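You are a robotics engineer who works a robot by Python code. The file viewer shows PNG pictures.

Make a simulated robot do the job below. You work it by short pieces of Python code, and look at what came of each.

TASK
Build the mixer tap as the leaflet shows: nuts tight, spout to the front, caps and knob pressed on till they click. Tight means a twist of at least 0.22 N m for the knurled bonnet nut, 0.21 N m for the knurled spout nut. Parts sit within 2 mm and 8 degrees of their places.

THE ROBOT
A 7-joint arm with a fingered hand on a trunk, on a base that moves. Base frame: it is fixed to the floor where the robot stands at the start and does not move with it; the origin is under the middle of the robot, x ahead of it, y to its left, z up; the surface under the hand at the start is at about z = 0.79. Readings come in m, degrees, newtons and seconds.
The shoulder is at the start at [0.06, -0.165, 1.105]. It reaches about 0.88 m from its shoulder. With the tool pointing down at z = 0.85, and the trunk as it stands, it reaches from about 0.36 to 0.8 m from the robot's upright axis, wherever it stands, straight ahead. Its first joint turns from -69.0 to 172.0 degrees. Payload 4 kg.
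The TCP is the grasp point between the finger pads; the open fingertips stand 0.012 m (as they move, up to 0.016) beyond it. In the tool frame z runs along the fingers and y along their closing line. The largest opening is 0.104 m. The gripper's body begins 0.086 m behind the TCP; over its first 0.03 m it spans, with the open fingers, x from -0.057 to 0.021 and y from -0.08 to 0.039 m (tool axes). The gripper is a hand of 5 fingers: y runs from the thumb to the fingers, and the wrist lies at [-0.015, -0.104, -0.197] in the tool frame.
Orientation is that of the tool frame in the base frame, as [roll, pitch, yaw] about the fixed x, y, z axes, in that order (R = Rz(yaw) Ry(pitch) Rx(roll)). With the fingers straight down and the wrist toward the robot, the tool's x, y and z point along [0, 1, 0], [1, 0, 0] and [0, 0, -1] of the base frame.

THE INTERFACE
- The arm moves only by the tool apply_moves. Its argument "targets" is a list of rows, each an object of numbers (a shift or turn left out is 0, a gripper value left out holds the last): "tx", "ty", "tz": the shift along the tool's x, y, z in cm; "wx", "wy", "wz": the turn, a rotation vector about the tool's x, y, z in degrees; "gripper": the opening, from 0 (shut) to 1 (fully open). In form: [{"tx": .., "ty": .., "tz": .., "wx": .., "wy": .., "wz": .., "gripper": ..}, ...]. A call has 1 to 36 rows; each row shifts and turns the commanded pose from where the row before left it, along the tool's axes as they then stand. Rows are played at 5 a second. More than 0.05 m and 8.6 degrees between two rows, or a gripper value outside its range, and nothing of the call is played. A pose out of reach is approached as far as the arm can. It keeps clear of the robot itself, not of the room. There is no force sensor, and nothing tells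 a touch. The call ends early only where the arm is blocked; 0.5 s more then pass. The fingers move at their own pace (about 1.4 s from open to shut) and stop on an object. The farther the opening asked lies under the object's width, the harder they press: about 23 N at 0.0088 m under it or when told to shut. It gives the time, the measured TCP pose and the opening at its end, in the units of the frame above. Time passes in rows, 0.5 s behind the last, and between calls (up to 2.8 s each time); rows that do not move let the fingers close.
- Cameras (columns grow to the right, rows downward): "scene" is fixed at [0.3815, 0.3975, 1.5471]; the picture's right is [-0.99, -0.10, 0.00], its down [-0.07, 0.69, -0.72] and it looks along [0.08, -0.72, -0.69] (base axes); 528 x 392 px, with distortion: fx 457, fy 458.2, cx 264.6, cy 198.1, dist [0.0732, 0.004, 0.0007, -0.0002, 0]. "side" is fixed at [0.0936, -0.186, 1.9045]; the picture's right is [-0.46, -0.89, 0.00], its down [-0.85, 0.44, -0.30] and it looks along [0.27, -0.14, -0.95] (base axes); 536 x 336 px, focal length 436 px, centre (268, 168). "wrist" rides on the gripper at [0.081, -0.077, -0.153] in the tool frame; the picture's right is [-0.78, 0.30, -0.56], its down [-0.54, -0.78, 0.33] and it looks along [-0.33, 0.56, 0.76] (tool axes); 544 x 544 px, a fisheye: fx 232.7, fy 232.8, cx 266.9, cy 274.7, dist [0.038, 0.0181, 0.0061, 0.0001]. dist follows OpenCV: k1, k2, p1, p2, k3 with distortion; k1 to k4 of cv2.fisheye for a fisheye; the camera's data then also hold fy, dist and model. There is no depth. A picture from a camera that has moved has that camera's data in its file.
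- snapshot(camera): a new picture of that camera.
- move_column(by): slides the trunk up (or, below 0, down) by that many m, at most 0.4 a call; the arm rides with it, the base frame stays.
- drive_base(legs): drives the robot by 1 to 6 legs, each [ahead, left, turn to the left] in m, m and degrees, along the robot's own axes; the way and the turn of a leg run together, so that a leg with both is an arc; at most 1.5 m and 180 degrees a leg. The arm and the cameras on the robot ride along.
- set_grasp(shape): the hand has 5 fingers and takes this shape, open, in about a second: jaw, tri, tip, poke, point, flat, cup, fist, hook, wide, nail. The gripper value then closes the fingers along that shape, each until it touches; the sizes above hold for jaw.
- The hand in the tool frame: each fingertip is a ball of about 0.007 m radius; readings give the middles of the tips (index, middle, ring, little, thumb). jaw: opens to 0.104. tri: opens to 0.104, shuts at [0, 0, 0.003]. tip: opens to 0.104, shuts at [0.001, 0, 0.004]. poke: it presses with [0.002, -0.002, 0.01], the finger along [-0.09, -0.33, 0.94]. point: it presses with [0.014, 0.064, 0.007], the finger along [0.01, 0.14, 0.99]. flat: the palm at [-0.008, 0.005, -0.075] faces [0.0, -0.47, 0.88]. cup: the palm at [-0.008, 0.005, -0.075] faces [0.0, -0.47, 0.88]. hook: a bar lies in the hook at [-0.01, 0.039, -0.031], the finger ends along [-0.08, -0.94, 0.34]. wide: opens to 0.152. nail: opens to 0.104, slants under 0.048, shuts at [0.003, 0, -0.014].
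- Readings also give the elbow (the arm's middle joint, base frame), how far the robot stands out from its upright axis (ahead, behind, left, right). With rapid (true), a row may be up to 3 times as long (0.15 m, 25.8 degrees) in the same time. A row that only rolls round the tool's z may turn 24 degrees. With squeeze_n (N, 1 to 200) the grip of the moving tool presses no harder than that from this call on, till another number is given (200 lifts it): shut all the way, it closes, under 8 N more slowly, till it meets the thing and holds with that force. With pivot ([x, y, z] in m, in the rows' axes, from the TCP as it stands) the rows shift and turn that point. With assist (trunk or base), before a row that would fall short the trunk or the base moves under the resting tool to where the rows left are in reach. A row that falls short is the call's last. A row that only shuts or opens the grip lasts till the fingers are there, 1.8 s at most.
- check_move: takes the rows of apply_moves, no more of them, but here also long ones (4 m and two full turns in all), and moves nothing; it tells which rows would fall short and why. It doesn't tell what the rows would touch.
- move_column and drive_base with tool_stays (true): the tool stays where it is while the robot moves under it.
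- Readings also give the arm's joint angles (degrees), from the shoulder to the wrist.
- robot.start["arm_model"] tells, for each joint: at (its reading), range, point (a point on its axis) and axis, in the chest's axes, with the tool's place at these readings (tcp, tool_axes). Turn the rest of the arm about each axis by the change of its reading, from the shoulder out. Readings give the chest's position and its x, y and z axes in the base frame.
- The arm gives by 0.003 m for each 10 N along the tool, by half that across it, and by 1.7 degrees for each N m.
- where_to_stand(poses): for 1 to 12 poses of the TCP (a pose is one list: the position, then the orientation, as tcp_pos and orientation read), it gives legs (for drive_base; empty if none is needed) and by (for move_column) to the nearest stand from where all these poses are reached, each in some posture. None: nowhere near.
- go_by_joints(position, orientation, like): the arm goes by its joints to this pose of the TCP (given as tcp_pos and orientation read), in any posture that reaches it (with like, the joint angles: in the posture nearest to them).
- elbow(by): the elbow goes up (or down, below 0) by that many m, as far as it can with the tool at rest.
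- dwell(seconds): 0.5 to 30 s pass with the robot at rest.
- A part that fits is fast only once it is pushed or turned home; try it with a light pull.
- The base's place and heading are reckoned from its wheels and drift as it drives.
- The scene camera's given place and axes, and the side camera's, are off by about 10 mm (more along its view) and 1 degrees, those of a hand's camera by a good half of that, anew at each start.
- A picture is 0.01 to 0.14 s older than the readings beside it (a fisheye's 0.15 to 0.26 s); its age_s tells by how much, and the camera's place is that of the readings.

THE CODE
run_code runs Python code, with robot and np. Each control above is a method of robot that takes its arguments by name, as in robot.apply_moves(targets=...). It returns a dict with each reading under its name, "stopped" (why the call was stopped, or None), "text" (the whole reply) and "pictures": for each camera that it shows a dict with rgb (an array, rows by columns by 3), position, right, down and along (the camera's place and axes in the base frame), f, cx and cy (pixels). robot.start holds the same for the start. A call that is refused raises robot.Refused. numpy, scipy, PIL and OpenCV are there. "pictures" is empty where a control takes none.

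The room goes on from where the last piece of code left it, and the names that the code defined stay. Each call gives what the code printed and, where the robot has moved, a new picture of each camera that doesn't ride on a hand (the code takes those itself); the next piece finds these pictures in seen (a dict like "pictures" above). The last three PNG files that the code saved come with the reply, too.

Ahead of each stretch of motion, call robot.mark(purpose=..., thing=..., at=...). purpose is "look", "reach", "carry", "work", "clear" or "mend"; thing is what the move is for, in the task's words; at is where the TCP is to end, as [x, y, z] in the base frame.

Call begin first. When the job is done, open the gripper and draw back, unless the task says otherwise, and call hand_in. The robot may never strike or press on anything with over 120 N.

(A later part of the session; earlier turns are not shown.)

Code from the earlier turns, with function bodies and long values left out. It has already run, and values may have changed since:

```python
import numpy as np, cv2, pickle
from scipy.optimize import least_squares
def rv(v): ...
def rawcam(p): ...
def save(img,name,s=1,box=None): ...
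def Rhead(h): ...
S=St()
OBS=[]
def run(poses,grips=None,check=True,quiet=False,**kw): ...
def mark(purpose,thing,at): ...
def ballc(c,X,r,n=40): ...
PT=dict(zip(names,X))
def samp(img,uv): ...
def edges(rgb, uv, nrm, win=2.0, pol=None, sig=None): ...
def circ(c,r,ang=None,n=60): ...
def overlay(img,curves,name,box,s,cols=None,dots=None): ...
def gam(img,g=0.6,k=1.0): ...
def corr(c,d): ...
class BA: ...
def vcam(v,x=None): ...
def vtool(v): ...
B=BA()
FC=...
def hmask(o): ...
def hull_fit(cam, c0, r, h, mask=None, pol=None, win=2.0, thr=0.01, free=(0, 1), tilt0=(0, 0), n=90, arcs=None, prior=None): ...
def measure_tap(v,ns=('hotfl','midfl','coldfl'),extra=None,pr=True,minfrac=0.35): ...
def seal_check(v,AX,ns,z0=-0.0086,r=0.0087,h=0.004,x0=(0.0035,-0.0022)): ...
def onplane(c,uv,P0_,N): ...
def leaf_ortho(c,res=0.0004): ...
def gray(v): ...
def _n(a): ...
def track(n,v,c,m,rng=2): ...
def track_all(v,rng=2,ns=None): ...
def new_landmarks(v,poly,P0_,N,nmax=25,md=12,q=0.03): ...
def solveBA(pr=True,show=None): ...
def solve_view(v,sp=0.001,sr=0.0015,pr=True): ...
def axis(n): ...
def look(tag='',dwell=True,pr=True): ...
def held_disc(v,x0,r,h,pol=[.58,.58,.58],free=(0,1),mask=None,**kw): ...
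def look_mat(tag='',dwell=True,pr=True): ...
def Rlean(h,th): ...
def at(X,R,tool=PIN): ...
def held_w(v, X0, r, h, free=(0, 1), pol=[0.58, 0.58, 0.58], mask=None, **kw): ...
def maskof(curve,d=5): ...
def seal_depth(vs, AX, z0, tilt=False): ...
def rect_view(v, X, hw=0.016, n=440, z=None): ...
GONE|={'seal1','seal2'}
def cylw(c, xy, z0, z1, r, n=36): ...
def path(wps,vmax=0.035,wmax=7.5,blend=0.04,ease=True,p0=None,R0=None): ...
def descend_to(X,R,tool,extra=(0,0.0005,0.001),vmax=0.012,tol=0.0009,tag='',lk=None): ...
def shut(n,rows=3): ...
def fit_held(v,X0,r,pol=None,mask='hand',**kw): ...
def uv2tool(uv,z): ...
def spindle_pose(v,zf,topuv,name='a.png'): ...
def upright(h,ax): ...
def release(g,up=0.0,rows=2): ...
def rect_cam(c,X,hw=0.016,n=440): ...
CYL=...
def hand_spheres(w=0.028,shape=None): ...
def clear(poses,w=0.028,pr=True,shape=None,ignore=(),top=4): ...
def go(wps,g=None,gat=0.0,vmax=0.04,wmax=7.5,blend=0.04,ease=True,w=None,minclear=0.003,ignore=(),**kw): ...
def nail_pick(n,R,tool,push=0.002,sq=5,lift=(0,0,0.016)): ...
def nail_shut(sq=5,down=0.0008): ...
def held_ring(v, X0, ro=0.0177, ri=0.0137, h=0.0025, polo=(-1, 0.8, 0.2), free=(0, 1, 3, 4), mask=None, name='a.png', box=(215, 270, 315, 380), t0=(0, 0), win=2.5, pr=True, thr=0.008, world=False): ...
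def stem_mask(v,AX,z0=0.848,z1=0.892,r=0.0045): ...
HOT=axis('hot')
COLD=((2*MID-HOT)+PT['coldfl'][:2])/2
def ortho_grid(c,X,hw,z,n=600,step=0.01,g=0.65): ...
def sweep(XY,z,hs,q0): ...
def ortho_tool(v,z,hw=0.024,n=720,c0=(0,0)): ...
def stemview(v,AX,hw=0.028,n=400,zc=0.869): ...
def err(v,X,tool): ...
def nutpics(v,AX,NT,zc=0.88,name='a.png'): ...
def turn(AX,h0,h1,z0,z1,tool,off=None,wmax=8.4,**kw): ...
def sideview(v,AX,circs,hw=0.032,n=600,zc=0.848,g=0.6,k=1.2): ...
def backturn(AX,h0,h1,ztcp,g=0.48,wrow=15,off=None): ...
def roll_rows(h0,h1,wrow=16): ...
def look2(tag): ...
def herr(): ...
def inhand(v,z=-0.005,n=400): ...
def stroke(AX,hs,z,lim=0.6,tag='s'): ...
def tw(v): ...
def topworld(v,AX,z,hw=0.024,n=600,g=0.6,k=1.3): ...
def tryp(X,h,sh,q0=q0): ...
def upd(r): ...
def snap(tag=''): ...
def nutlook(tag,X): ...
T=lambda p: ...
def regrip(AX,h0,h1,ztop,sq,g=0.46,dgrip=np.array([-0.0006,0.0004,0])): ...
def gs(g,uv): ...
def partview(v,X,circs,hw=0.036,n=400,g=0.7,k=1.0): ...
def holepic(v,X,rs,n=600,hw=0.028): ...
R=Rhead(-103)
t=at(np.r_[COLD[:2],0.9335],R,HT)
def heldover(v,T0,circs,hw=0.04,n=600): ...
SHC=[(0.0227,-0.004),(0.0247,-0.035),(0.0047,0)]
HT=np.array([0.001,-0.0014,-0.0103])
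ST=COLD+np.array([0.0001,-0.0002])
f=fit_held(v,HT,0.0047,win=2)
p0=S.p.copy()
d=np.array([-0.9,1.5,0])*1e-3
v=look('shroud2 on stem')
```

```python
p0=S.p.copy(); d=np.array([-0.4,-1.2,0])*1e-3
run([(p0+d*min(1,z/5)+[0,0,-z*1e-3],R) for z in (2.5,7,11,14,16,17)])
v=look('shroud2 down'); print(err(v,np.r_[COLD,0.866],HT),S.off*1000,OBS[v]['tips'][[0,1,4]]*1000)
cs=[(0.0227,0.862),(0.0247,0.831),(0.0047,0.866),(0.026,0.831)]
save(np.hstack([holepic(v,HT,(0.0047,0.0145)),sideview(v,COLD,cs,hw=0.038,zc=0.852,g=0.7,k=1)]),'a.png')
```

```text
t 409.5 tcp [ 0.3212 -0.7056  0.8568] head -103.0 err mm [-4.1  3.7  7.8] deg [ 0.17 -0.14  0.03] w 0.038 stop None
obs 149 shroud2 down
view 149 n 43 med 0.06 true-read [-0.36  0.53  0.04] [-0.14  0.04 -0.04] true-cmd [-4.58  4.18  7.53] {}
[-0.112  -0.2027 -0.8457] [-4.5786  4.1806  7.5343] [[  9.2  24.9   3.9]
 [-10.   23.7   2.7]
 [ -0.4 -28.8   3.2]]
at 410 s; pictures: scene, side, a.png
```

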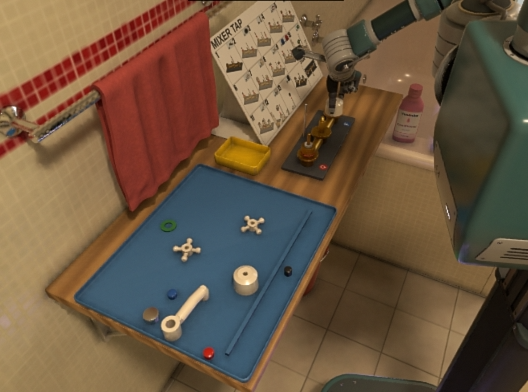

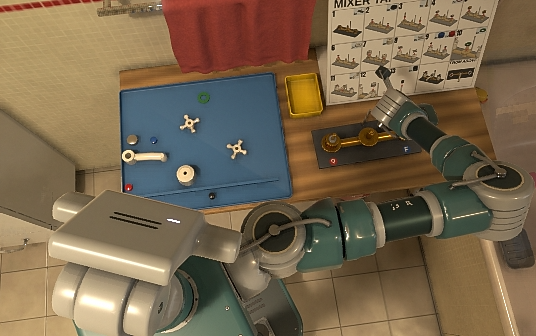

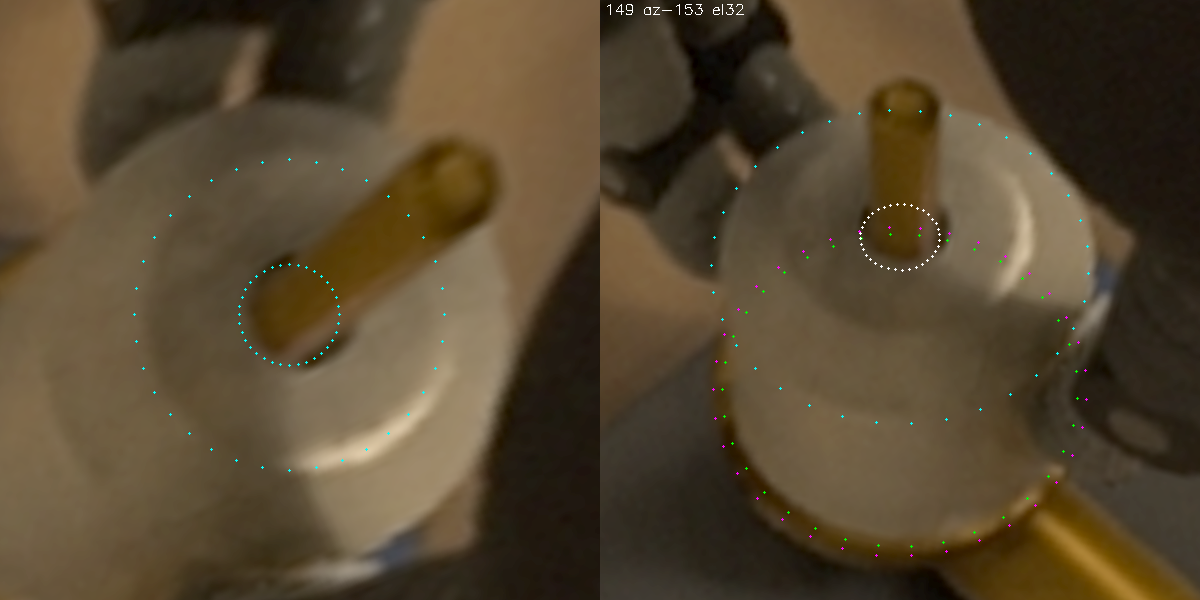

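```python
CYL['coldsh']=(COLD[0],COLD[1],0.024,0.867)
mark('clear','white shroud',np.r_[COLD[:2],0.91])
p1=S.p+[0,0,0.0025]
run([(p1,R)]*3,[0.57,None,None],check=False,squeeze_n=200); print(S.last['width'])
mark('reach','white shroud',np.r_[PT['shroud1'][:2],0.82])
Rn=Rhead(-100); S.off=np.array([-0.0058,0.005,0.0068]); S.offR=np.eye(3)
HT=np.array([0.0,-0.0005,-0.009]); t=at(np.r_[PT['shroud1'][:2],0.8295+0.026],Rn,HT)
go([(S.p+[0,0,0.052],R,0.025),(np.array([0.385,-0.52,0.912]),Rhead(-102)),(t+[-0.008,-0.04,0.025],Rn),(t,Rn,0.02)],vmax=0.045,ignore=('shroud1','coldsh','coldsp','coldnut','coldfl'),blend=0.015)
R=Rn
v=look_mat('above shroud1'); print(S.off*1000,tw(v))
p,Rv=vtool(v); print(Rv.T@(PT['shroud1']-p)*1000)
scn=corr(rawcam(robot.snapshot(camera='scene')['pictures']['scene']),B.ds)
save(gam(scn.rgb),'w.png',8,box=(280,80,380,180))
```

```text
t 411.1 tcp [ 0.3218 -0.7042  0.858 ] head -103.0 err mm [-3.5  5.1  6.5] deg [ 0.29 -0.07  0.03] w 0.0549 stop None
0.0549
close: {'hotsp': (0.0095, 'tipT')}
t 416.0 tcp [ 0.4852 -0.1412  0.8468] head -99.8 err mm [-5.7  3.4  7.1] deg [ 0.38 -0.17  0.23] w 0.0577 stop None
obs 150 above shroud1
view 150 n 13 med 0.10 true-read [-0.95  1.47  0.22] [-0.01 -0.   -0.14] true-cmd [-6.63  4.85  7.32] {'green': [-0.0, 0.0], 'shroud1': [-0.2, 0.2], 'cross1': [0.2, -0.1], 'cross2': [0.0, -0.2], 'C': [0.1, 0.1]}
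[-6.6264  4.8515  7.3179] [ 0.37 -0.17  0.09]
[ 0.7577 -0.6683 17.5089]
at 417 s; pictures: scene, side, w.png
```

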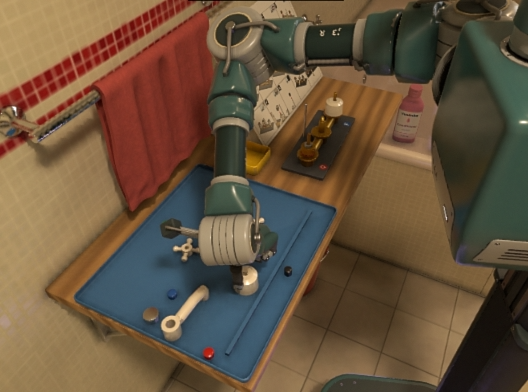

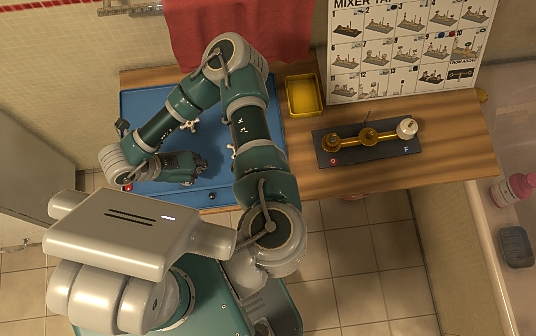

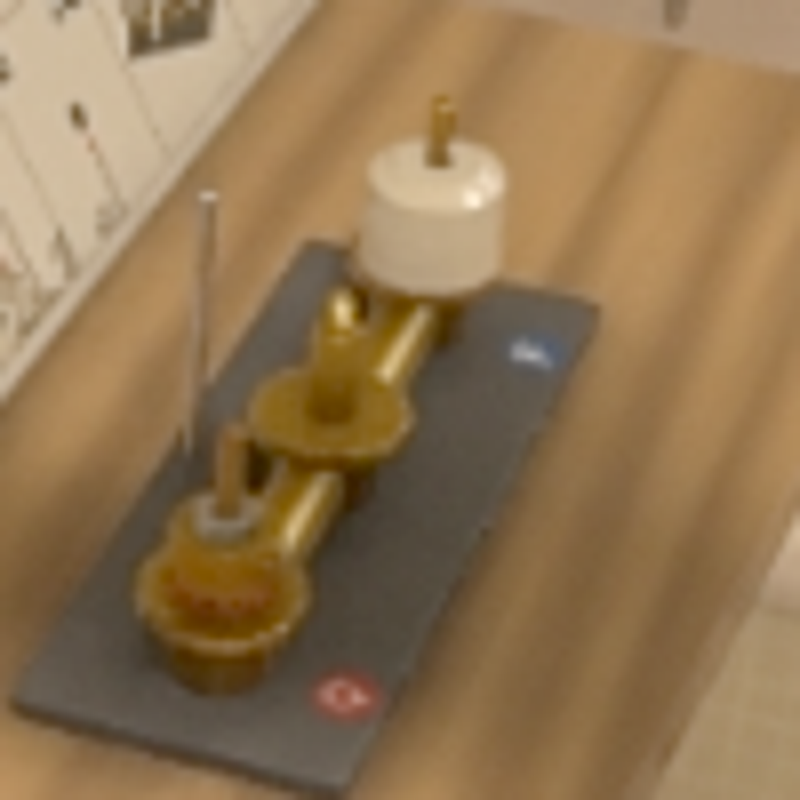

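```python
go([(at(np.r_[PT['shroud1'][:2],0.8295+0.012],R,HT),R,0.012),(at(np.r_[PT['shroud1'][:2],0.8295],R,HT),R,0.01)],ignore=('shroud1',))
run([(S.p,S.R)]*3,[0.0,None,None],check=False,squeeze_n=9)
GONE.add('shroud1'); FC.pop('shroud1')
v=look_mat('shroud1 gripped'); p,Rv=vtool(v); zt=p[2]-0.8295; print(zt,OBS[v]['tips'][[0,1,4]]*1000)
f=fit_held(v,[0,0,zt],0.0047,win=3); print(f['t']*1000,f['r'],f['frac'],f['rms'])
assert f['frac']>0.6 and np.hypot(*f['t'][:2])<0.003
HT=f['t'].copy(); R=Rhead(-105); S.off=np.array([-0.0055,0.004,0.005]); S.offR=np.eye(3)
mark('carry','white shroud',np.r_[HOT[:2],0.856])
t=at(np.r_[HOT[:2],0.902],R,HT); p0=S.p.copy()
go([(p0+[0,-0.005,0.035],S.R,0.025),(t+[0.025,0.09,0.034],R),(t+[0,0,0.035],R,0.03),(t,R,0.012)],vmax=0.045,ignore=('hotsp',),blend=0.012)
v=look('shroud1 at tip'); f=fit_held(v,HT,0.0047,win=3); print(f['t']*1000,f['r'],f['frac'],f['rms']); HT=f['t'].copy()
print(err(v,np.r_[HOT[:2],0.8995],HT),S.off*1000)
save(np.hstack([holepic(v,HT,(0.0047,0.0145)),heldover(v,HT,SHC)]),'a.png')
```

```text
t 417.8 tcp [ 0.4855 -0.1404  0.8198] head -99.8 err mm [-6.2  4.   6.6] deg [ 0.38 -0.17  0.23] w 0.0577 stop None
t 419.7 tcp [ 0.4854 -0.1405  0.8199] head -99.8 err mm [-6.3  3.9  6.7] deg [ 0.38 -0.17  0.23] w 0.04 stop None
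obs 151 shroud1 gripped
view 151 n 15 med 0.10 true-read [-0.68  0.16  0.54] [ 0.   -0.01 -0.09] true-cmd [-7.01  4.14  7.27] {'green': [-0.2, 0.1], 'cross1': [0.1, -0.1], 'cross2': [0.1, -0.1], 'C': [-0.2, 0.0]}
-0.00905546004165736 [[  8.9  25.8   4. ]
 [ -8.2  26.    2.6]
 [ -0.5 -28.9   3.5]]
[-0.2475 -0.0752 -9.0555] 0.0051243566459202635 0.6527777777777778 0.3108152498290462
t 423.8 tcp [ 0.3823 -0.5133  0.8933] head -104.7 err mm [-6.1  4.5  5.4] deg [0.12 0.07 0.33] w 0.0391 stop None
obs 152 shroud1 at tip
view 152 n 64 med 0.04 true-read [-0.64  0.41 -0.68] [ 0.1  -0.01 -0.07] true-cmd [-6.64  4.79  5.07] {}
[ 0.6369 -0.2149 -9.0555] 0.004854886503586105 0.8194444444444444 0.31715387325682226
[ 0.2521 -0.6732 -2.5732] [-6.6373  4.7948  5.0727]
at 424 s; pictures: scene, side, a.png
```

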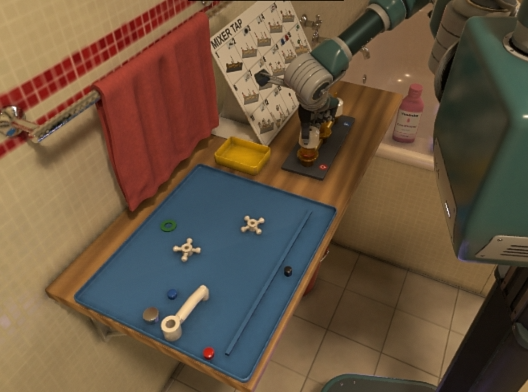

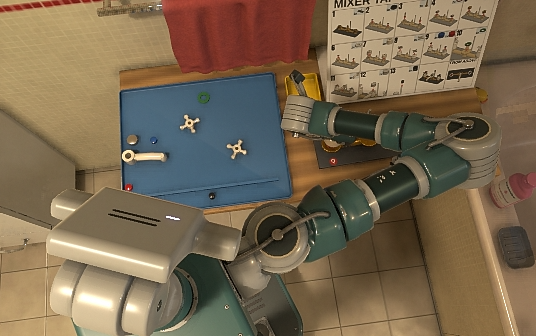

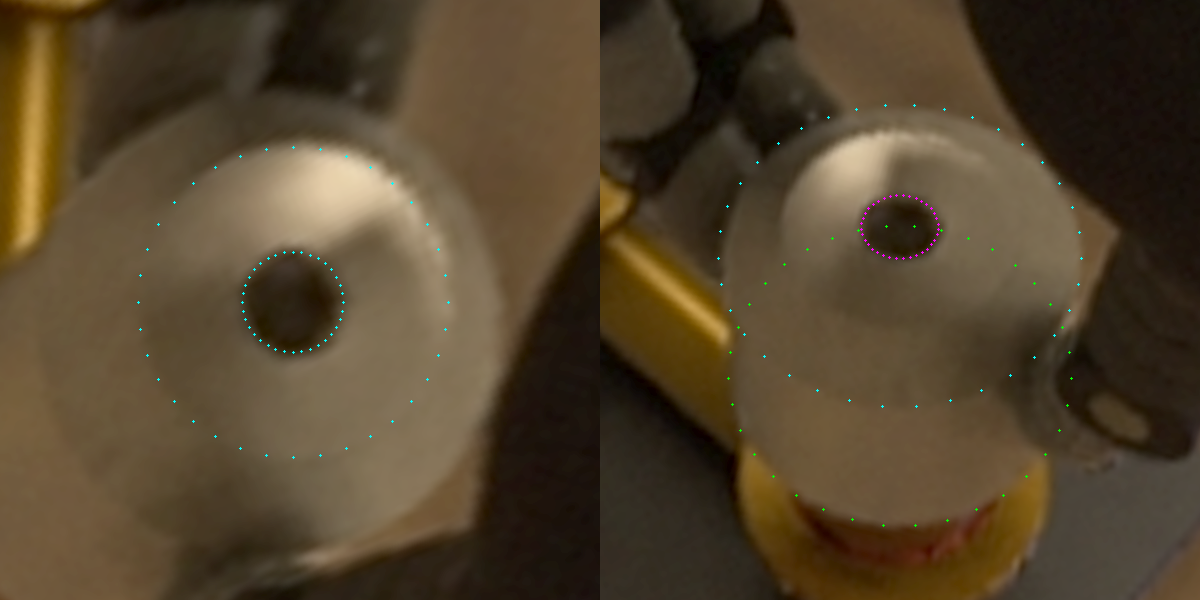

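```python
p0=S.p.copy(); d=np.array([0.1,-0.6,0])*1e-3
run([(p0+d+[0,0,-z*1e-3],R) for z in (2,4.5,7,9.5,13,18,22)])
v=look('shroud1 on stem'); e=err(v,np.r_[HOT[:2],0.880],HT); print(e,S.off*1000,OBS[v]['tips'][[0,1,4]]*1000)
save(np.hstack([holepic(v,HT,(0.0047,0.0145)),stemview(v,HOT,n=600,zc=0.875,hw=0.035)]),'a.png')
```

```text
t 426.1 tcp [ 0.3827 -0.5148  0.869 ] head -104.7 err mm [-5.8  3.6  3.1] deg [ 0.1  -0.03  0.33] w 0.0393 stop None
obs 153 shroud1 on stem
view 153 n 60 med 0.04 true-read [ 0.33 -0.46  0.52] [ 0.09 -0.02 -0.07] true-cmd [-5.57  3.23  3.77] {}
[-0.915   1.4954  1.2283] [-5.5677  3.2251  3.7711] [[  8.7  26.1   3.7]
 [ -8.6  25.3   3.6]
 [  0.  -27.6   3.1]]
at 427 s; pictures: scene, side, a.png
```

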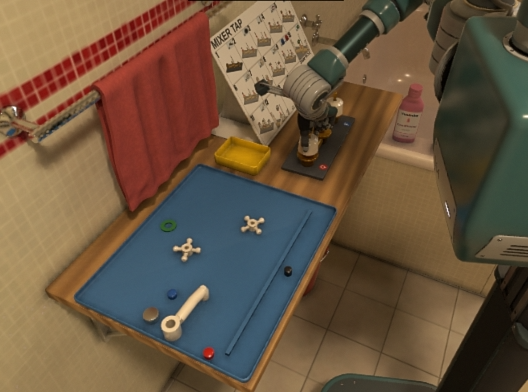

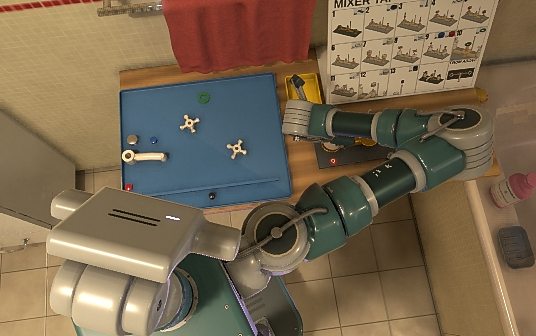

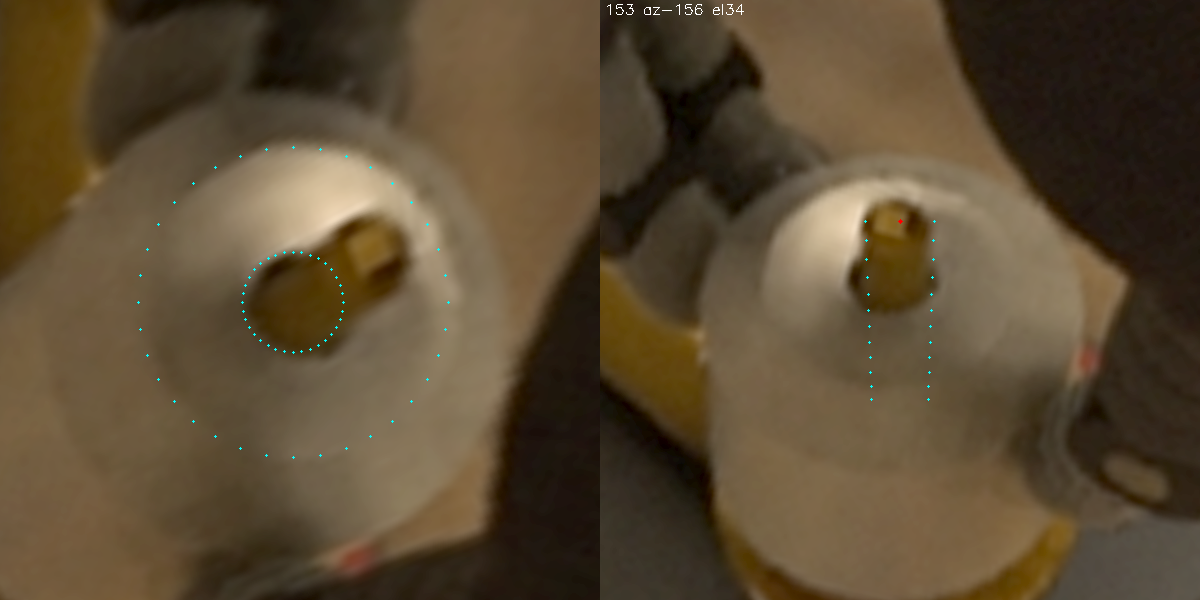

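```python
p0=S.p.copy(); d=np.array([-0.5,0.9,0])*1e-3
run([(p0+d*min(1,z/5)+[0,0,-z*1e-3],R) for z in (2.5,6.5,10,12.5,14,15)])
CYL['hotsh']=(HOT[0],HOT[1],0.024,0.867)
mark('clear','white shroud',np.r_[HOT[:2],0.91])
p1=S.p+[0,0,0.002]
run([(p1,R)]*3,[0.57,None,None],check=False,squeeze_n=200); print(S.last['width'])
go([(S.p+[0,0,0.052],R,0.025)],ignore=('hotsh','hotsp','hotnut','hotfl'))
v=look('shroud1 placed')
save(np.hstack([sideview(v,HOT,cs,hw=0.038,zc=0.852,g=0.7,k=1),sideview(v,COLD,cs,hw=0.038,zc=0.852,g=0.7,k=1)]),'a.png')
```

```text
t 427.9 tcp [ 0.3811 -0.5131  0.8569] head -104.7 err mm [-6.9  4.4  6. ] deg [ 0.1  -0.03  0.33] w 0.0393 stop None
t 429.0 tcp [ 0.3808 -0.5133  0.8564] head -104.7 err mm [-7.2  4.2  3.5] deg [ 0.1  -0.03  0.33] w 0.0556 stop None
0.0556
t 430.2 tcp [ 0.3832 -0.5132  0.911 ] head -104.7 err mm [-4.8  4.3  6.1] deg [ 0.1  -0.03  0.33] w 0.0586 stop None
obs 154 shroud1 placed
view 154 n 67 med 0.04 true-read [-0.79 -0.55 -1.82] [ 0.09 -0.02 -0.08] true-cmd [-5.49  3.73  3.84] {}
(c, res=0.0004)
at 431 s; pictures: scene, side, a.png
```

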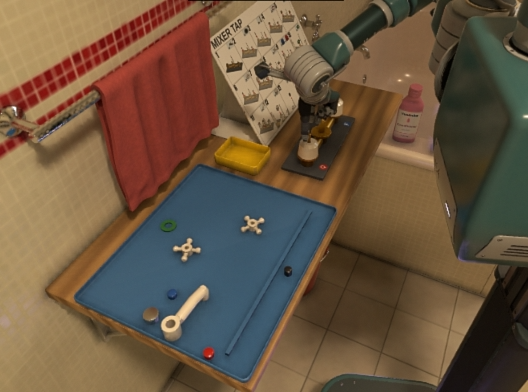

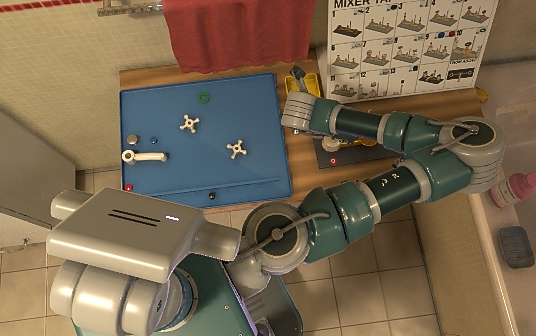

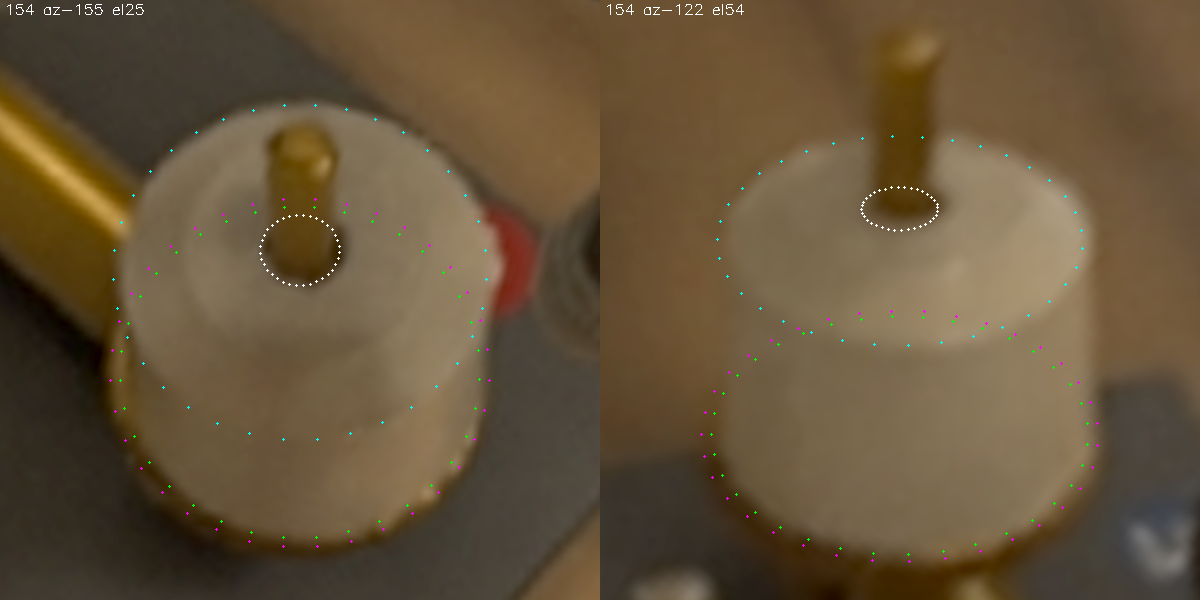

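```python
ims=[leaf_ortho(vcam(i),0.00025).astype(float) for i in (102,103,139,140,141,143,146,147)]
m=np.mean(ims[2:],0); H_,W_=m.shape[:2]; print(H_,W_)
save(gam(m[int(H_*0.36):,int(W_*0.38):].astype(np.uint8),0.8,1.2),'a.png')
def arms(v,X,z=0.8025):
    c=vcam(v); a=np.radians(np.arange(0,360,1.0)); out=0
    for r_ in (0.020,0.022,0.024):
        P=np.c_[X[0]+r_*np.cos(a),X[1]+r_*np.sin(a),np.full(360,z)]; col=samp(c.rgb.astype(np.float32),c.proj(P)); out=out+(col[:,0]>col[:,2]).astype(float)
    return (np.degrees(np.angle((out*np.exp(4j*a)).sum()))/4)%90
for n,vs_ in (('cross1',(127,135,150,151)),('cross2',(62,63,137,144,150))): print(n,[round(arms(i,PT[n]),1) for i in vs_])
```

```text
1206 1773
cross1 [np.float64(1.0), np.float64(87.1), np.float64(0.6), np.float64(0.6)]
cross2 [np.float64(40.0), np.float64(40.1), np.float64(40.0), np.float64(39.7), np.float64(41.5)]
at 431 s; pictures: a.png
```

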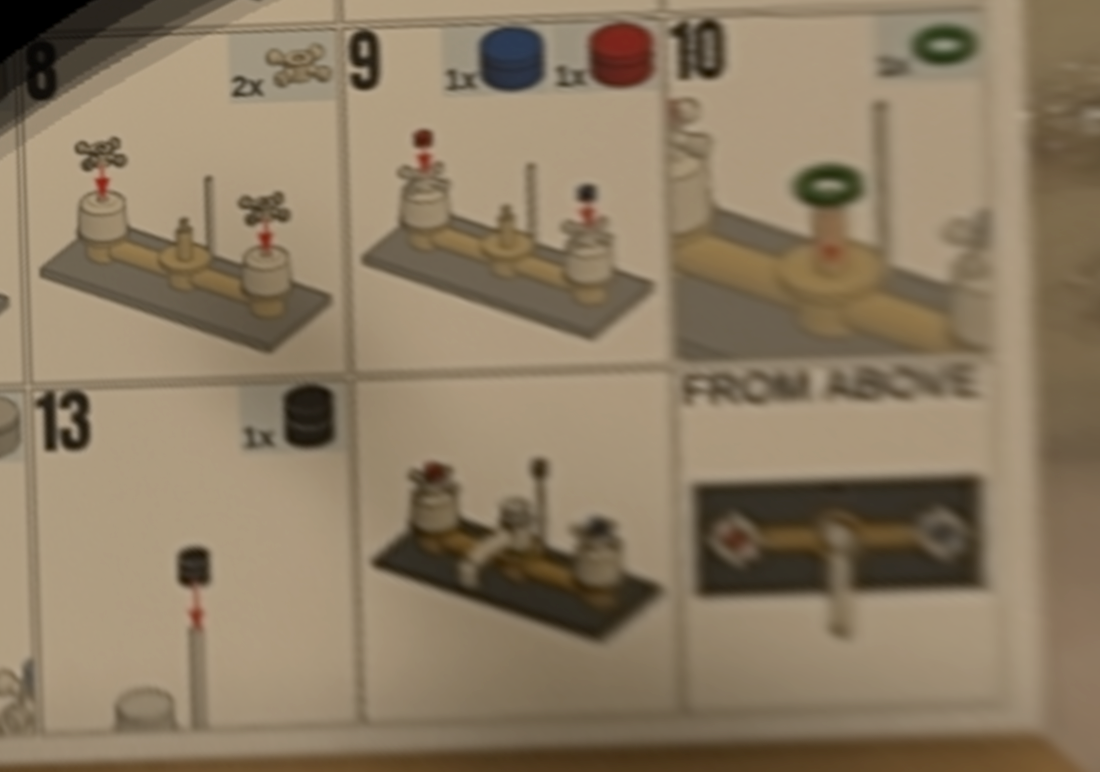

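```python
mark('reach','cross handle',np.r_[PT['cross2'][:2],0.808])
upd(robot.set_grasp(shape='tip'))
R=Rhead(-95.2); S.off=np.array([-0.0058,0.005,0.0068]); S.offR=np.eye(3)
CT=np.array([0.0005,-0.0004,-0.0012])
t=at(np.r_[PT['cross2'][:2],0.8094+0.018],R,CT)
go([(S.p+[0.02,0.05,0.0],Rhead(-102)),(t+[-0.008,-0.02,0.03],R),(t,R,0.02)],vmax=0.045,g=0.29,w=0.05,ignore=('cross2','hotsp'))
v=look_mat('above cross2'); print(S.off*1000,tw(v),OBS[v]['tips'][[0,1,4]]*1000)
p,Rv=vtool(v); print(Rv.T@(PT['cross2']-p)*1000)
save(gam(vcam(v).rgb),'w.png',5,box=(180,250,340,410))
```

```text
t 433.8 tcp [ 0.4918 -0.2894  0.8243] head -95.1 err mm [-5.   4.7  4.9] deg [ 0.19 -0.12  0.13] w 0.0294 stop None
obs 155 above cross2
view 155 n 19 med 0.13 true-read [-0.14 -0.05  0.4 ] [-0.06 -0.06 -0.07] true-cmd [-5.26  4.41  5.6 ] {'green': [-0.3, 0.2], 'cross1': [0.1, -0.0], 'cross2': [0.0, -0.3]}
[-5.2594  4.4117  5.603 ] [ 0.13 -0.18  0.06] [[  0.3  22.    3.9]
 [ -8.9  -3.3 -47.6]
 [  0.4 -23.    2.9]]
[-0.1353 -0.8983 15.6036]
at 434 s; pictures: scene, side, w.png
```

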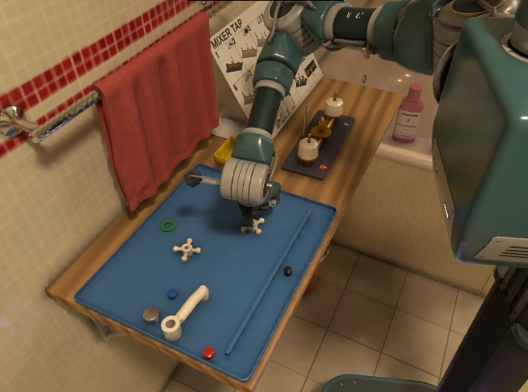

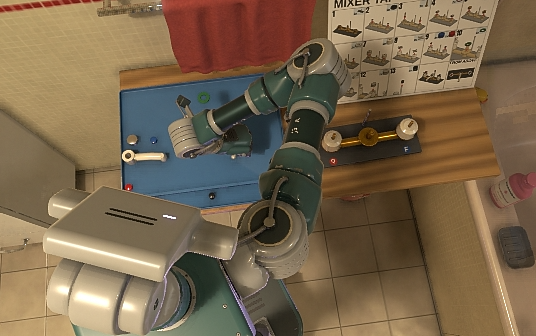

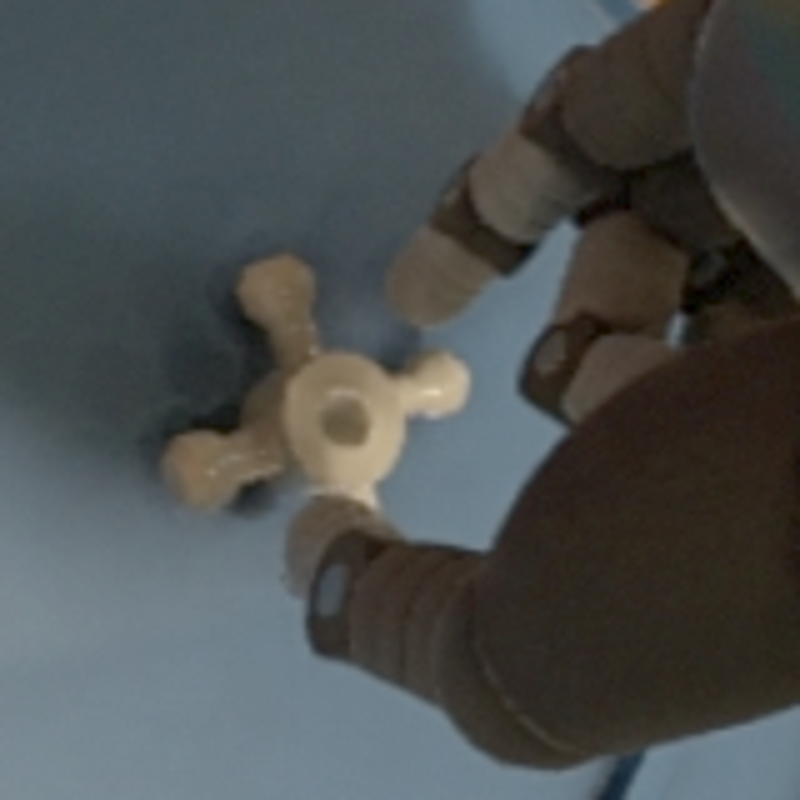

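```python
CT=np.array([0.0003,-0.0004,-0.0012])
go([(at(np.r_[PT['cross2'][:2],0.8094+0.008],R,CT),R,0.008),(at(np.r_[PT['cross2'][:2],0.8094],R,CT),R,0.006)],ignore=('cross2',))
v=look_mat('cross2 low',pr=False); p,Rv=vtool(v); e=err(v,PT['cross2'],CT); print(e,S.off*1000)
p1=S.p+np.clip(e,-1.5,1.5)*1e-3*(np.abs(e)>0.6)
run([(p1,S.R)]*3,[None,0.0,None],check=False,squeeze_n=7)
GONE.add('cross2'); FC.pop('cross2')
v=look_mat('cross2 gripped'); p,Rv=vtool(v); zt=p[2]-0.8094; print(zt,OBS[v]['tips'][[0,1,4]]*1000,S.last['width'])
f=fit_held(v,[0,0,zt],0.0045,win=3); print(f['t']*1000,f['r'],f['frac'],f['rms'])
save(holepic(v,f['t'],(0.0045,0.0108),hw=0.036),'a.png')
```

```text
t 435.6 tcp [ 0.4903 -0.2893  0.8084] head -95.1 err mm [-6.2  4.2  5.8] deg [ 0.18 -0.22  0.13] w 0.0295 stop None
obs 156 cross2 low
[ 1.4559 -0.3811 -0.2227] [-6.7151  4.7932  5.8268]
t 437.8 tcp [ 0.4933 -0.2882  0.8078] head -95.1 err mm [-4.6  5.3  5.2] deg [ 0.29 -0.13  0.13] w 0.0207 stop None
obs 157 cross2 gripped
view 157 n 14 med 0.06 true-read [-1.7  -0.18  1.  ] [-0.05 -0.01 -0.06] true-cmd [-6.34  5.12  6.2 ] {'cross1': [0.0, 0.0]}
-0.0006010902174354849 [[  1.   15.1   3.9]
 [ -8.2  -4.2 -54. ]
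 [  0.8 -17.5   1.8]] 0.0212
[-0.3828 -0.2767 -0.6011] 0.0048558540759832255 0.7916666666666666 0.21631616963307387
at 438 s; pictures: scene, side, a.png
```

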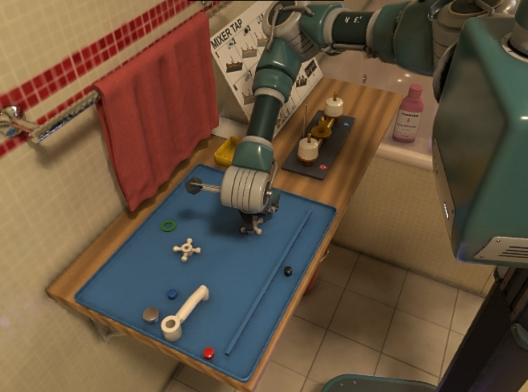

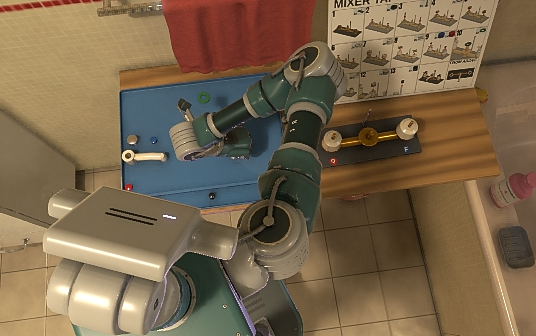

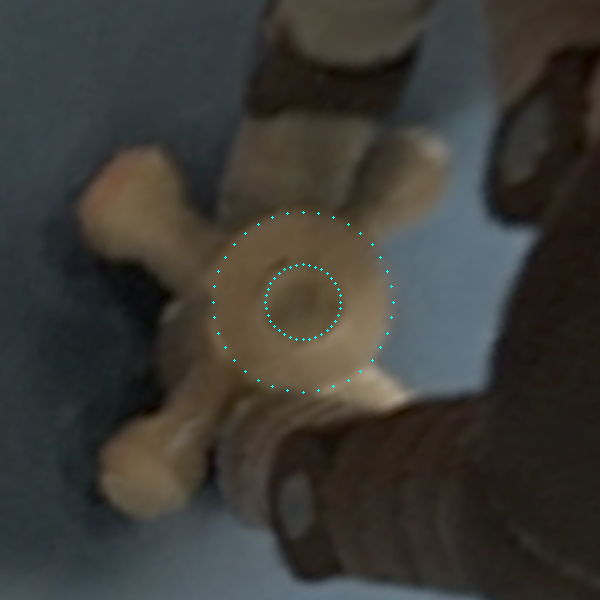

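```python
CT=f['t'].copy(); R=Rhead(-62.7); S.off=np.array([-0.0058,0.004,0.0045]); S.offR=np.eye(3)
mark('carry','cross handle',np.r_[COLD[:2],0.88])
t=at(np.r_[ST,0.911],R,CT); p0=S.p.copy()
go([(p0+[0,-0.003,0.03],S.R,0.02),(np.array([0.425,-0.48,0.918]),Rhead(-95)),(np.array([0.365,-0.60,0.922]),Rhead(-84)),(t+[0.004,0.012,0.008],R),(t,R,0.012)],vmax=0.045)
v=look('cross2 over cold'); print(S.off*1000,tw(v),OBS[v]['tips'][[0,1,4]]*1000,S.last['width'])
f=fit_held(v,CT,0.0045,win=3); print(f['t']*1000,f['r'],f['frac'],f['rms'])
CRC=[(0.0108,0),(0.0108,-0.0147),(0.0045,0)]
save(np.hstack([holepic(v,f['t'],(0.0045,0.0108),hw=0.036),heldover(v,f['t'],CRC)]),'a.png')
```

```text
close: {'coldsp': (0.0067, 'tipT')}
t 442.4 tcp [ 0.3235 -0.7042  0.9097] head -62.6 err mm [-4.8  4.2  3.8] deg [ 0.14 -0.27  0.13] w 0.0199 stop None
obs 158 cross2 over cold
view 158 n 75 med 0.06 true-read [-0.42  0.02 -0.11] [-0.04  0.11 -0.15] true-cmd [-4.88  4.06  3.29] {}
[-4.882   4.0565  3.2948] [ 0.1  -0.16 -0.02] [[  0.   15.3   3.9]
 [ -7.3  -2.7 -53.7]
 [  1.1 -18.5   3. ]] 0.0199
[ 1.4621 -0.5099 -0.6011] 0.00428450529666582 0.7777777777777778 0.18191437011146033
at 443 s; pictures: scene, side, a.png
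```

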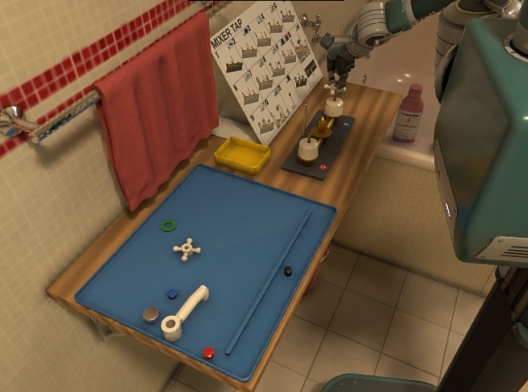

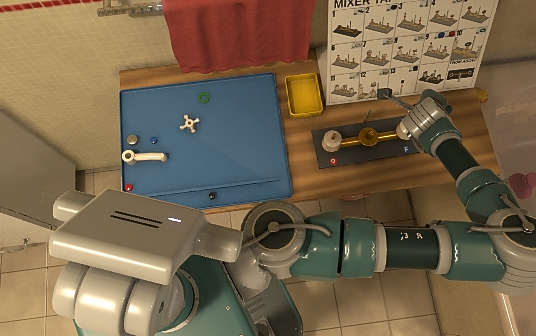

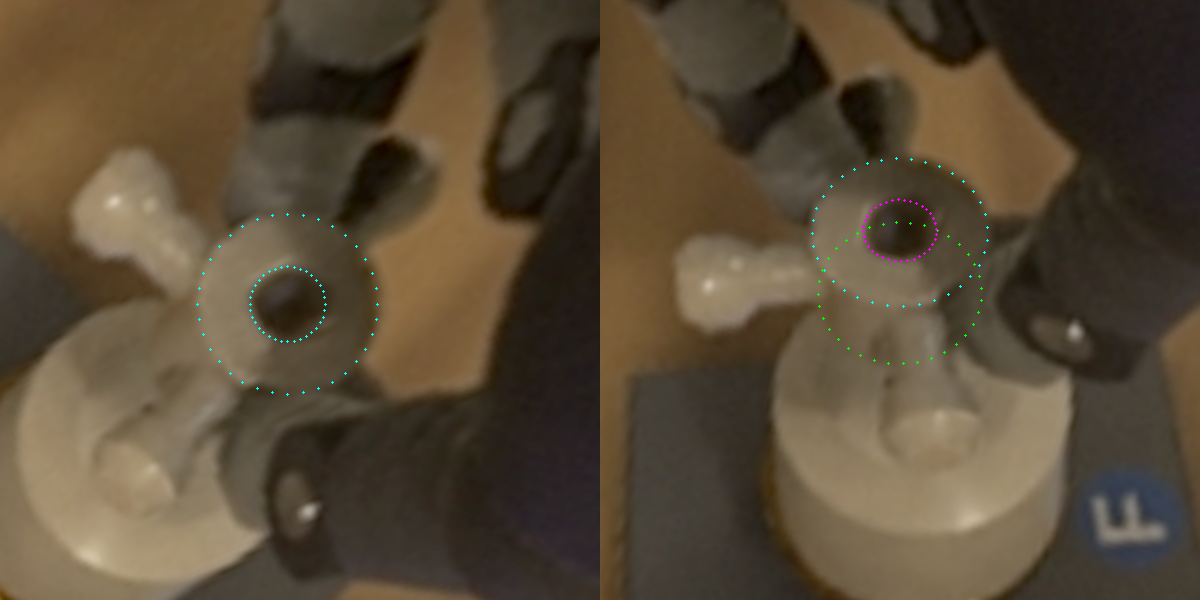

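```python
def cross_fit(v,T0,yaw0,kr=0.0059,kd=0.0228,kz=-0.0072,use=(0,1,2,3),name='a.png',fixgeo=True,world=False,prior=0.25,extra_mask=None):
    o=OBS[v]; c=vcam(v); p,Rv=vtool(v); X0=np.asarray(T0) if world else p+Rv@np.asarray(T0); m=hmask(o)
    if extra_mask is not None: m=m|extra_mask
    x=np.zeros(9); a=np.linspace(0,2*np.pi,40,endpoint=False)
    def model(x):
        Q=rv([x[3]*1e-2,x[4]*1e-2,0])@rv([0,0,np.radians(yaw0)+x[5]*1e-2]); X=X0+x[:3]*1e-3; cur=[]
        for r_ in (0.0108,0.0045): cur.append(c.proj(X+np.c_[r_*np.cos(a),r_*np.sin(a),0*a]@Q.T))
        for k in use:
            K=X+Q@np.array([(kd+x[6]*1e-3)*np.cos(k*np.pi/2),(kd+x[6]*1e-3)*np.sin(k*np.pi/2),kz+x[7]*1e-3]); cur.append(ballc(c,K,kr+x[8]*1e-3,40))
        return cur,Q,X
    for it in range(5):
        cur,Q,X=model(x); D=[]
        for j,uv in enumerate(cur):
            nr=uv-uv.mean(0); nr/=np.linalg.norm(nr,axis=1)[:,None]
            d,mm=edges(c.rgb,uv,nr,2.0 if it<3 else 1.2,None); E=uv+d[:,None]*nr; ok=(mm>0.012)&~m[E[:,1].round().astype(int),E[:,0].round().astype(int)]
            if j>=2:
                u=uv.mean(0)-cur[0].mean(0); u/=np.linalg.norm(u); cs_=nr@u; ok&=(cs_>-0.45)&(cs_<0.8)
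            D.append((E,nr,ok))
        def fun(y):
            cu=model(y)[0]; r_=[((cu[j]-E)*nr).sum(1)[ok] for j,(E,nr,ok) in enumerate(D)]
            return np.r_[np.concatenate(r_),y[2]*2,y[3:5]*0.01*prior,y[6:9]*(30 if fixgeo else 0.05)]
        s=least_squares(fun,x,loss='cauchy',f_scale=0.3); x=s.x
    cur,Q,X=model(x)
    if name: overlay(gam(c.rgb,0.6),cur,name,tuple(np.round(np.r_[cur[0].mean(0)-55,cur[0].mean(0)+55]).astype(int)),8,dots=np.concatenate([E[ok] for E,nr,ok in D]))
    bot=X+Q@np.array([0,0,-0.0147])
    print('top',X.round(4),'tool',(Rv.T@(X-p)*1000).round(2),'bottom tool',(Rv.T@(bot-p)*1000).round(2),'tilt',np.degrees(x[3:5]*1e-2).round(1),'yaw %.1f'%((yaw0+np.degrees(x[5]*1e-2))%90),'geo',x[6:].round(2),'med %.2f'%np.median(np.abs(s.fun)))
    return dict(top=Rv.T@(X-p),bot=Rv.T@(bot-p),Q=Q,X=X,yaw=yaw0+np.degrees(x[5]*1e-2))
r0=cross_fit(137,PT['cross2'],40,world=True,fixgeo=False,prior=50,name=None)
r0=cross_fit(62,PT['cross2'],40,world=True,fixgeo=False,prior=50,name=None)
r1=cross_fit(157,CT,40,use=(3,0,2),name='b.png')
r2=cross_fit(158,[0.0012,-0.0005,-0.0006],72.5,use=(3,0,2))
```

```text
top [ 0.4915 -0.2888  0.8094] tool [117.93  38.76   0.42] bottom tool [116.87  38.89  15.08] tilt [-0.3 -0.6] yaw 40.2 geo [ 0.51  0.99 -0.11] med 0.14
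top [ 0.4915 -0.2887  0.8095] tool [ 94.13 -63.65  26.74] bottom tool [ 94.11 -63.4   41.43] tilt [-1.  0.] yaw 40.1 geo [ 0.48  0.27 -0.03] med 0.13
top [ 0.4915 -0.2881  0.8094] tool [-0.1  -0.29 -0.62] bottom tool [-1.38 -0.03 14.02] tilt [-0.3  4.9] yaw 39.5 geo [ 0. -0. -0.] med 0.30
top [ 0.3244 -0.7033  0.9099] tool [ 1.39 -0.48 -0.69] bottom tool [ 1.28 -0.21 14.  ] tilt [-1.1 -0.2] yaw 75.8 geo [ 0. -0.  0.] med 0.25
at 443 s; pictures: b.png, a.png
```

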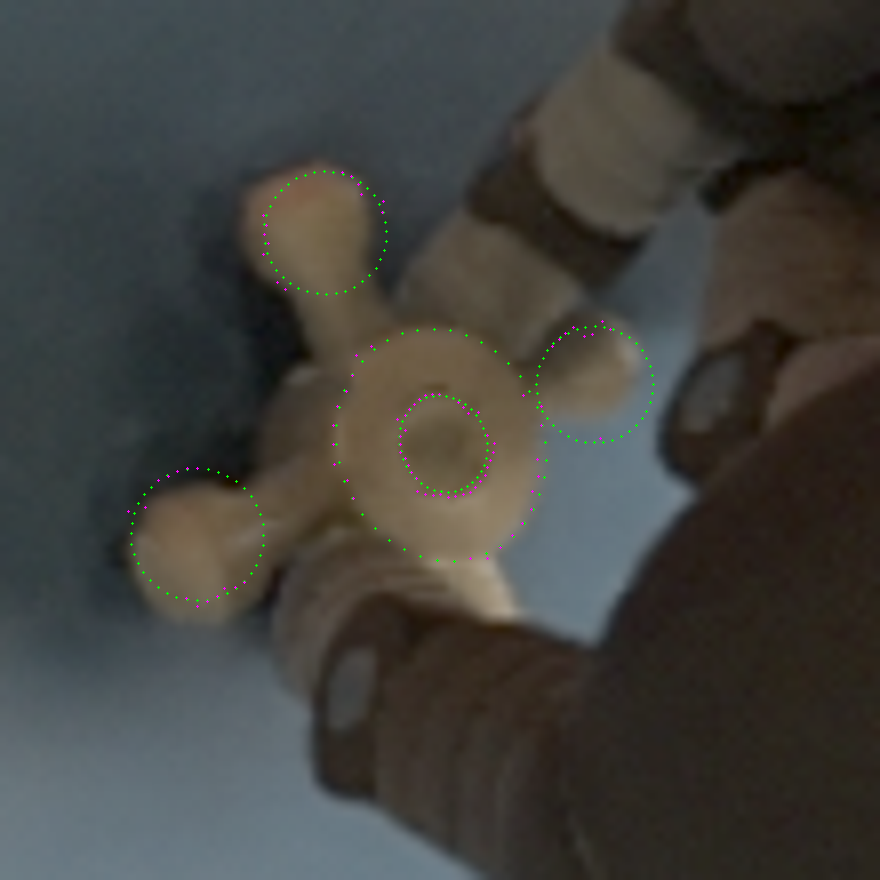

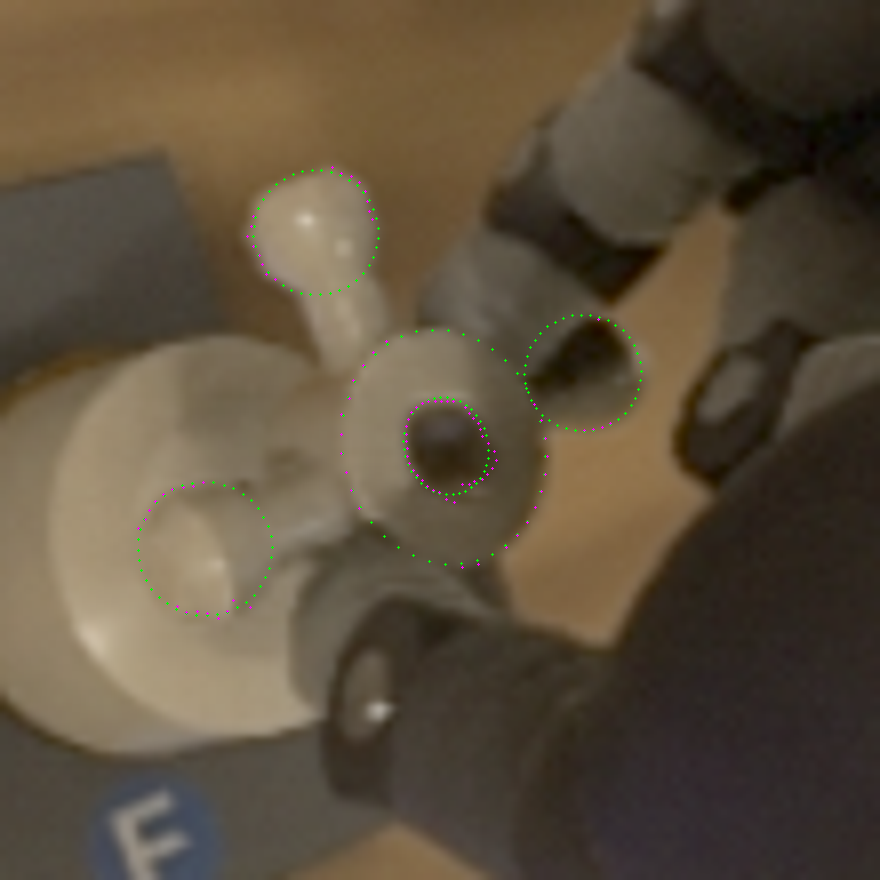

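```python
CB=r2['bot']; ST=COLD+np.array([-0.0005,0.0004]); R=Rhead(-66.2)
print(err(v,np.r_[ST,0.893],CB))
go([(at(np.r_[ST,0.893],R,CB),R)],vmax=0.003,ignore=('coldsp',))
v=look('cross2 at tip'); r2=cross_fit(v,r2['top'],72.3,use=(3,0,2),kd=0.0232); print(err(v,np.r_[ST,0.893],r2['bot']),S.off*1000)
```

```text
[-3.0645 -0.1795 -2.1939]
t 443.8 tcp [ 0.3212 -0.7045  0.9089] head -65.8 err mm [-4.   4.   5.2] deg [ 0.26 -0.1   0.43] w 0.0199 stop None
obs 159 cross2 at tip
view 159 n 72 med 0.07 true-read [-1.32  0.53 -0.28] [-0.02 -0.04 -0.14] true-cmd [-5.07  4.38  4.92] {}
top [ 0.3211 -0.703   0.9094] tool [ 1.35 -0.64 -0.79] bottom tool [ 1.14 -0.4  13.91] tilt [-0.9  0.1] yaw 72.7 geo [ 0. -0.  0.] med 0.26
[ 0.3713 -0.4918 -1.7241] [-5.0703  4.38    4.9162]
at 444 s; pictures: scene, side, a.png
```

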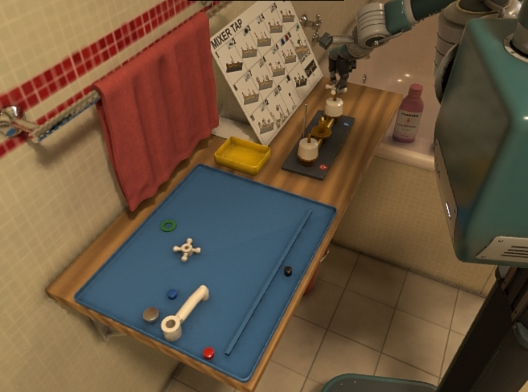

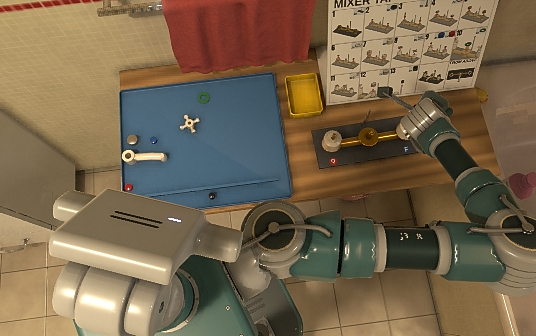

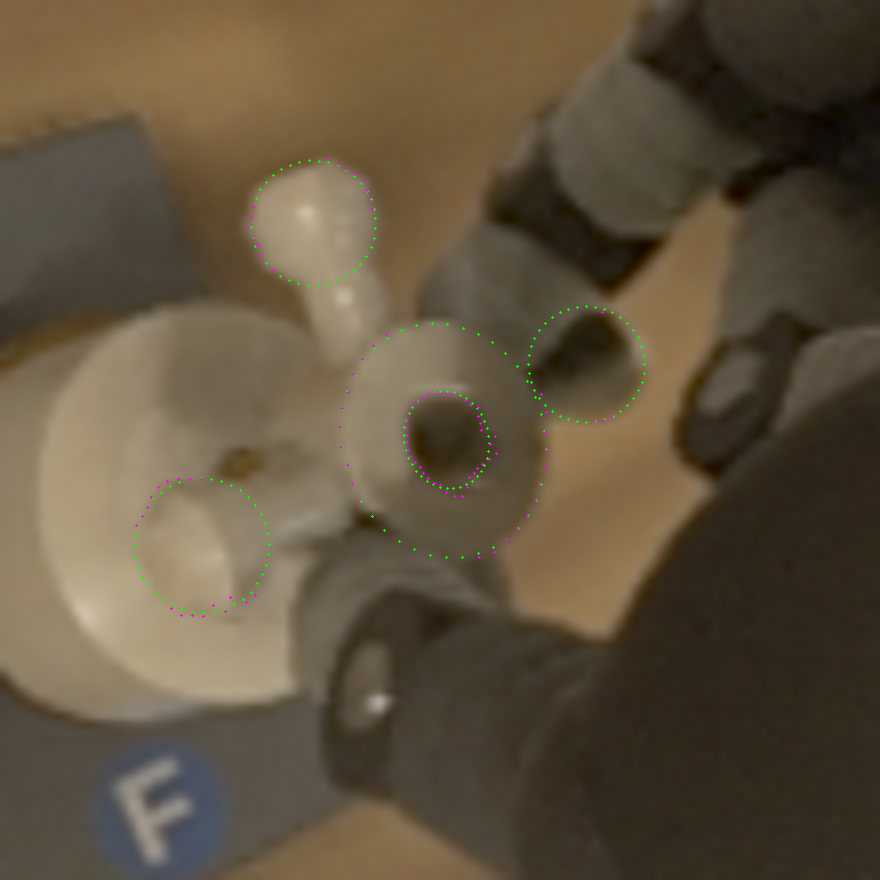

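```python
p0=S.p.copy(); d=np.array([0.3,-0.4,0])*1e-3
run([(p0+d+[0,0,-z*1e-3],R) for z in (1.5,3.5,5.5,7.5,9.5)])
v=look('cross2 entering'); r3=cross_fit(v,r2['top'],72.3,use=(3,0,2),kd=0.0232); print(err(v,np.r_[ST,0.885],r3['bot']),S.off*1000)
```

```text
t 445.7 tcp [ 0.3205 -0.7057  0.8997] head -65.9 err mm [-4.9  3.2  5.5] deg [ 0.3  -0.19  0.33] w 0.0199 stop None
obs 160 cross2 entering
view 160 n 73 med 0.06 true-read [ 0.1   1.06 -0.94] [-0.06  0.06 -0.09] true-cmd [-4.65  4.31  4.66] {}
top [ 0.3219 -0.7035  0.8997] tool [ 1.46 -0.57 -0.83] bottom tool [ 1.32 -0.44 13.87] tilt [-0.4  0. ] yaw 72.6 geo [ 0. -0.  0.] med 0.20
[-0.4896 -0.1291 -0.0003] [-4.6512  4.3069  4.6564]
at 446 s; pictures: scene, side, a.png
```

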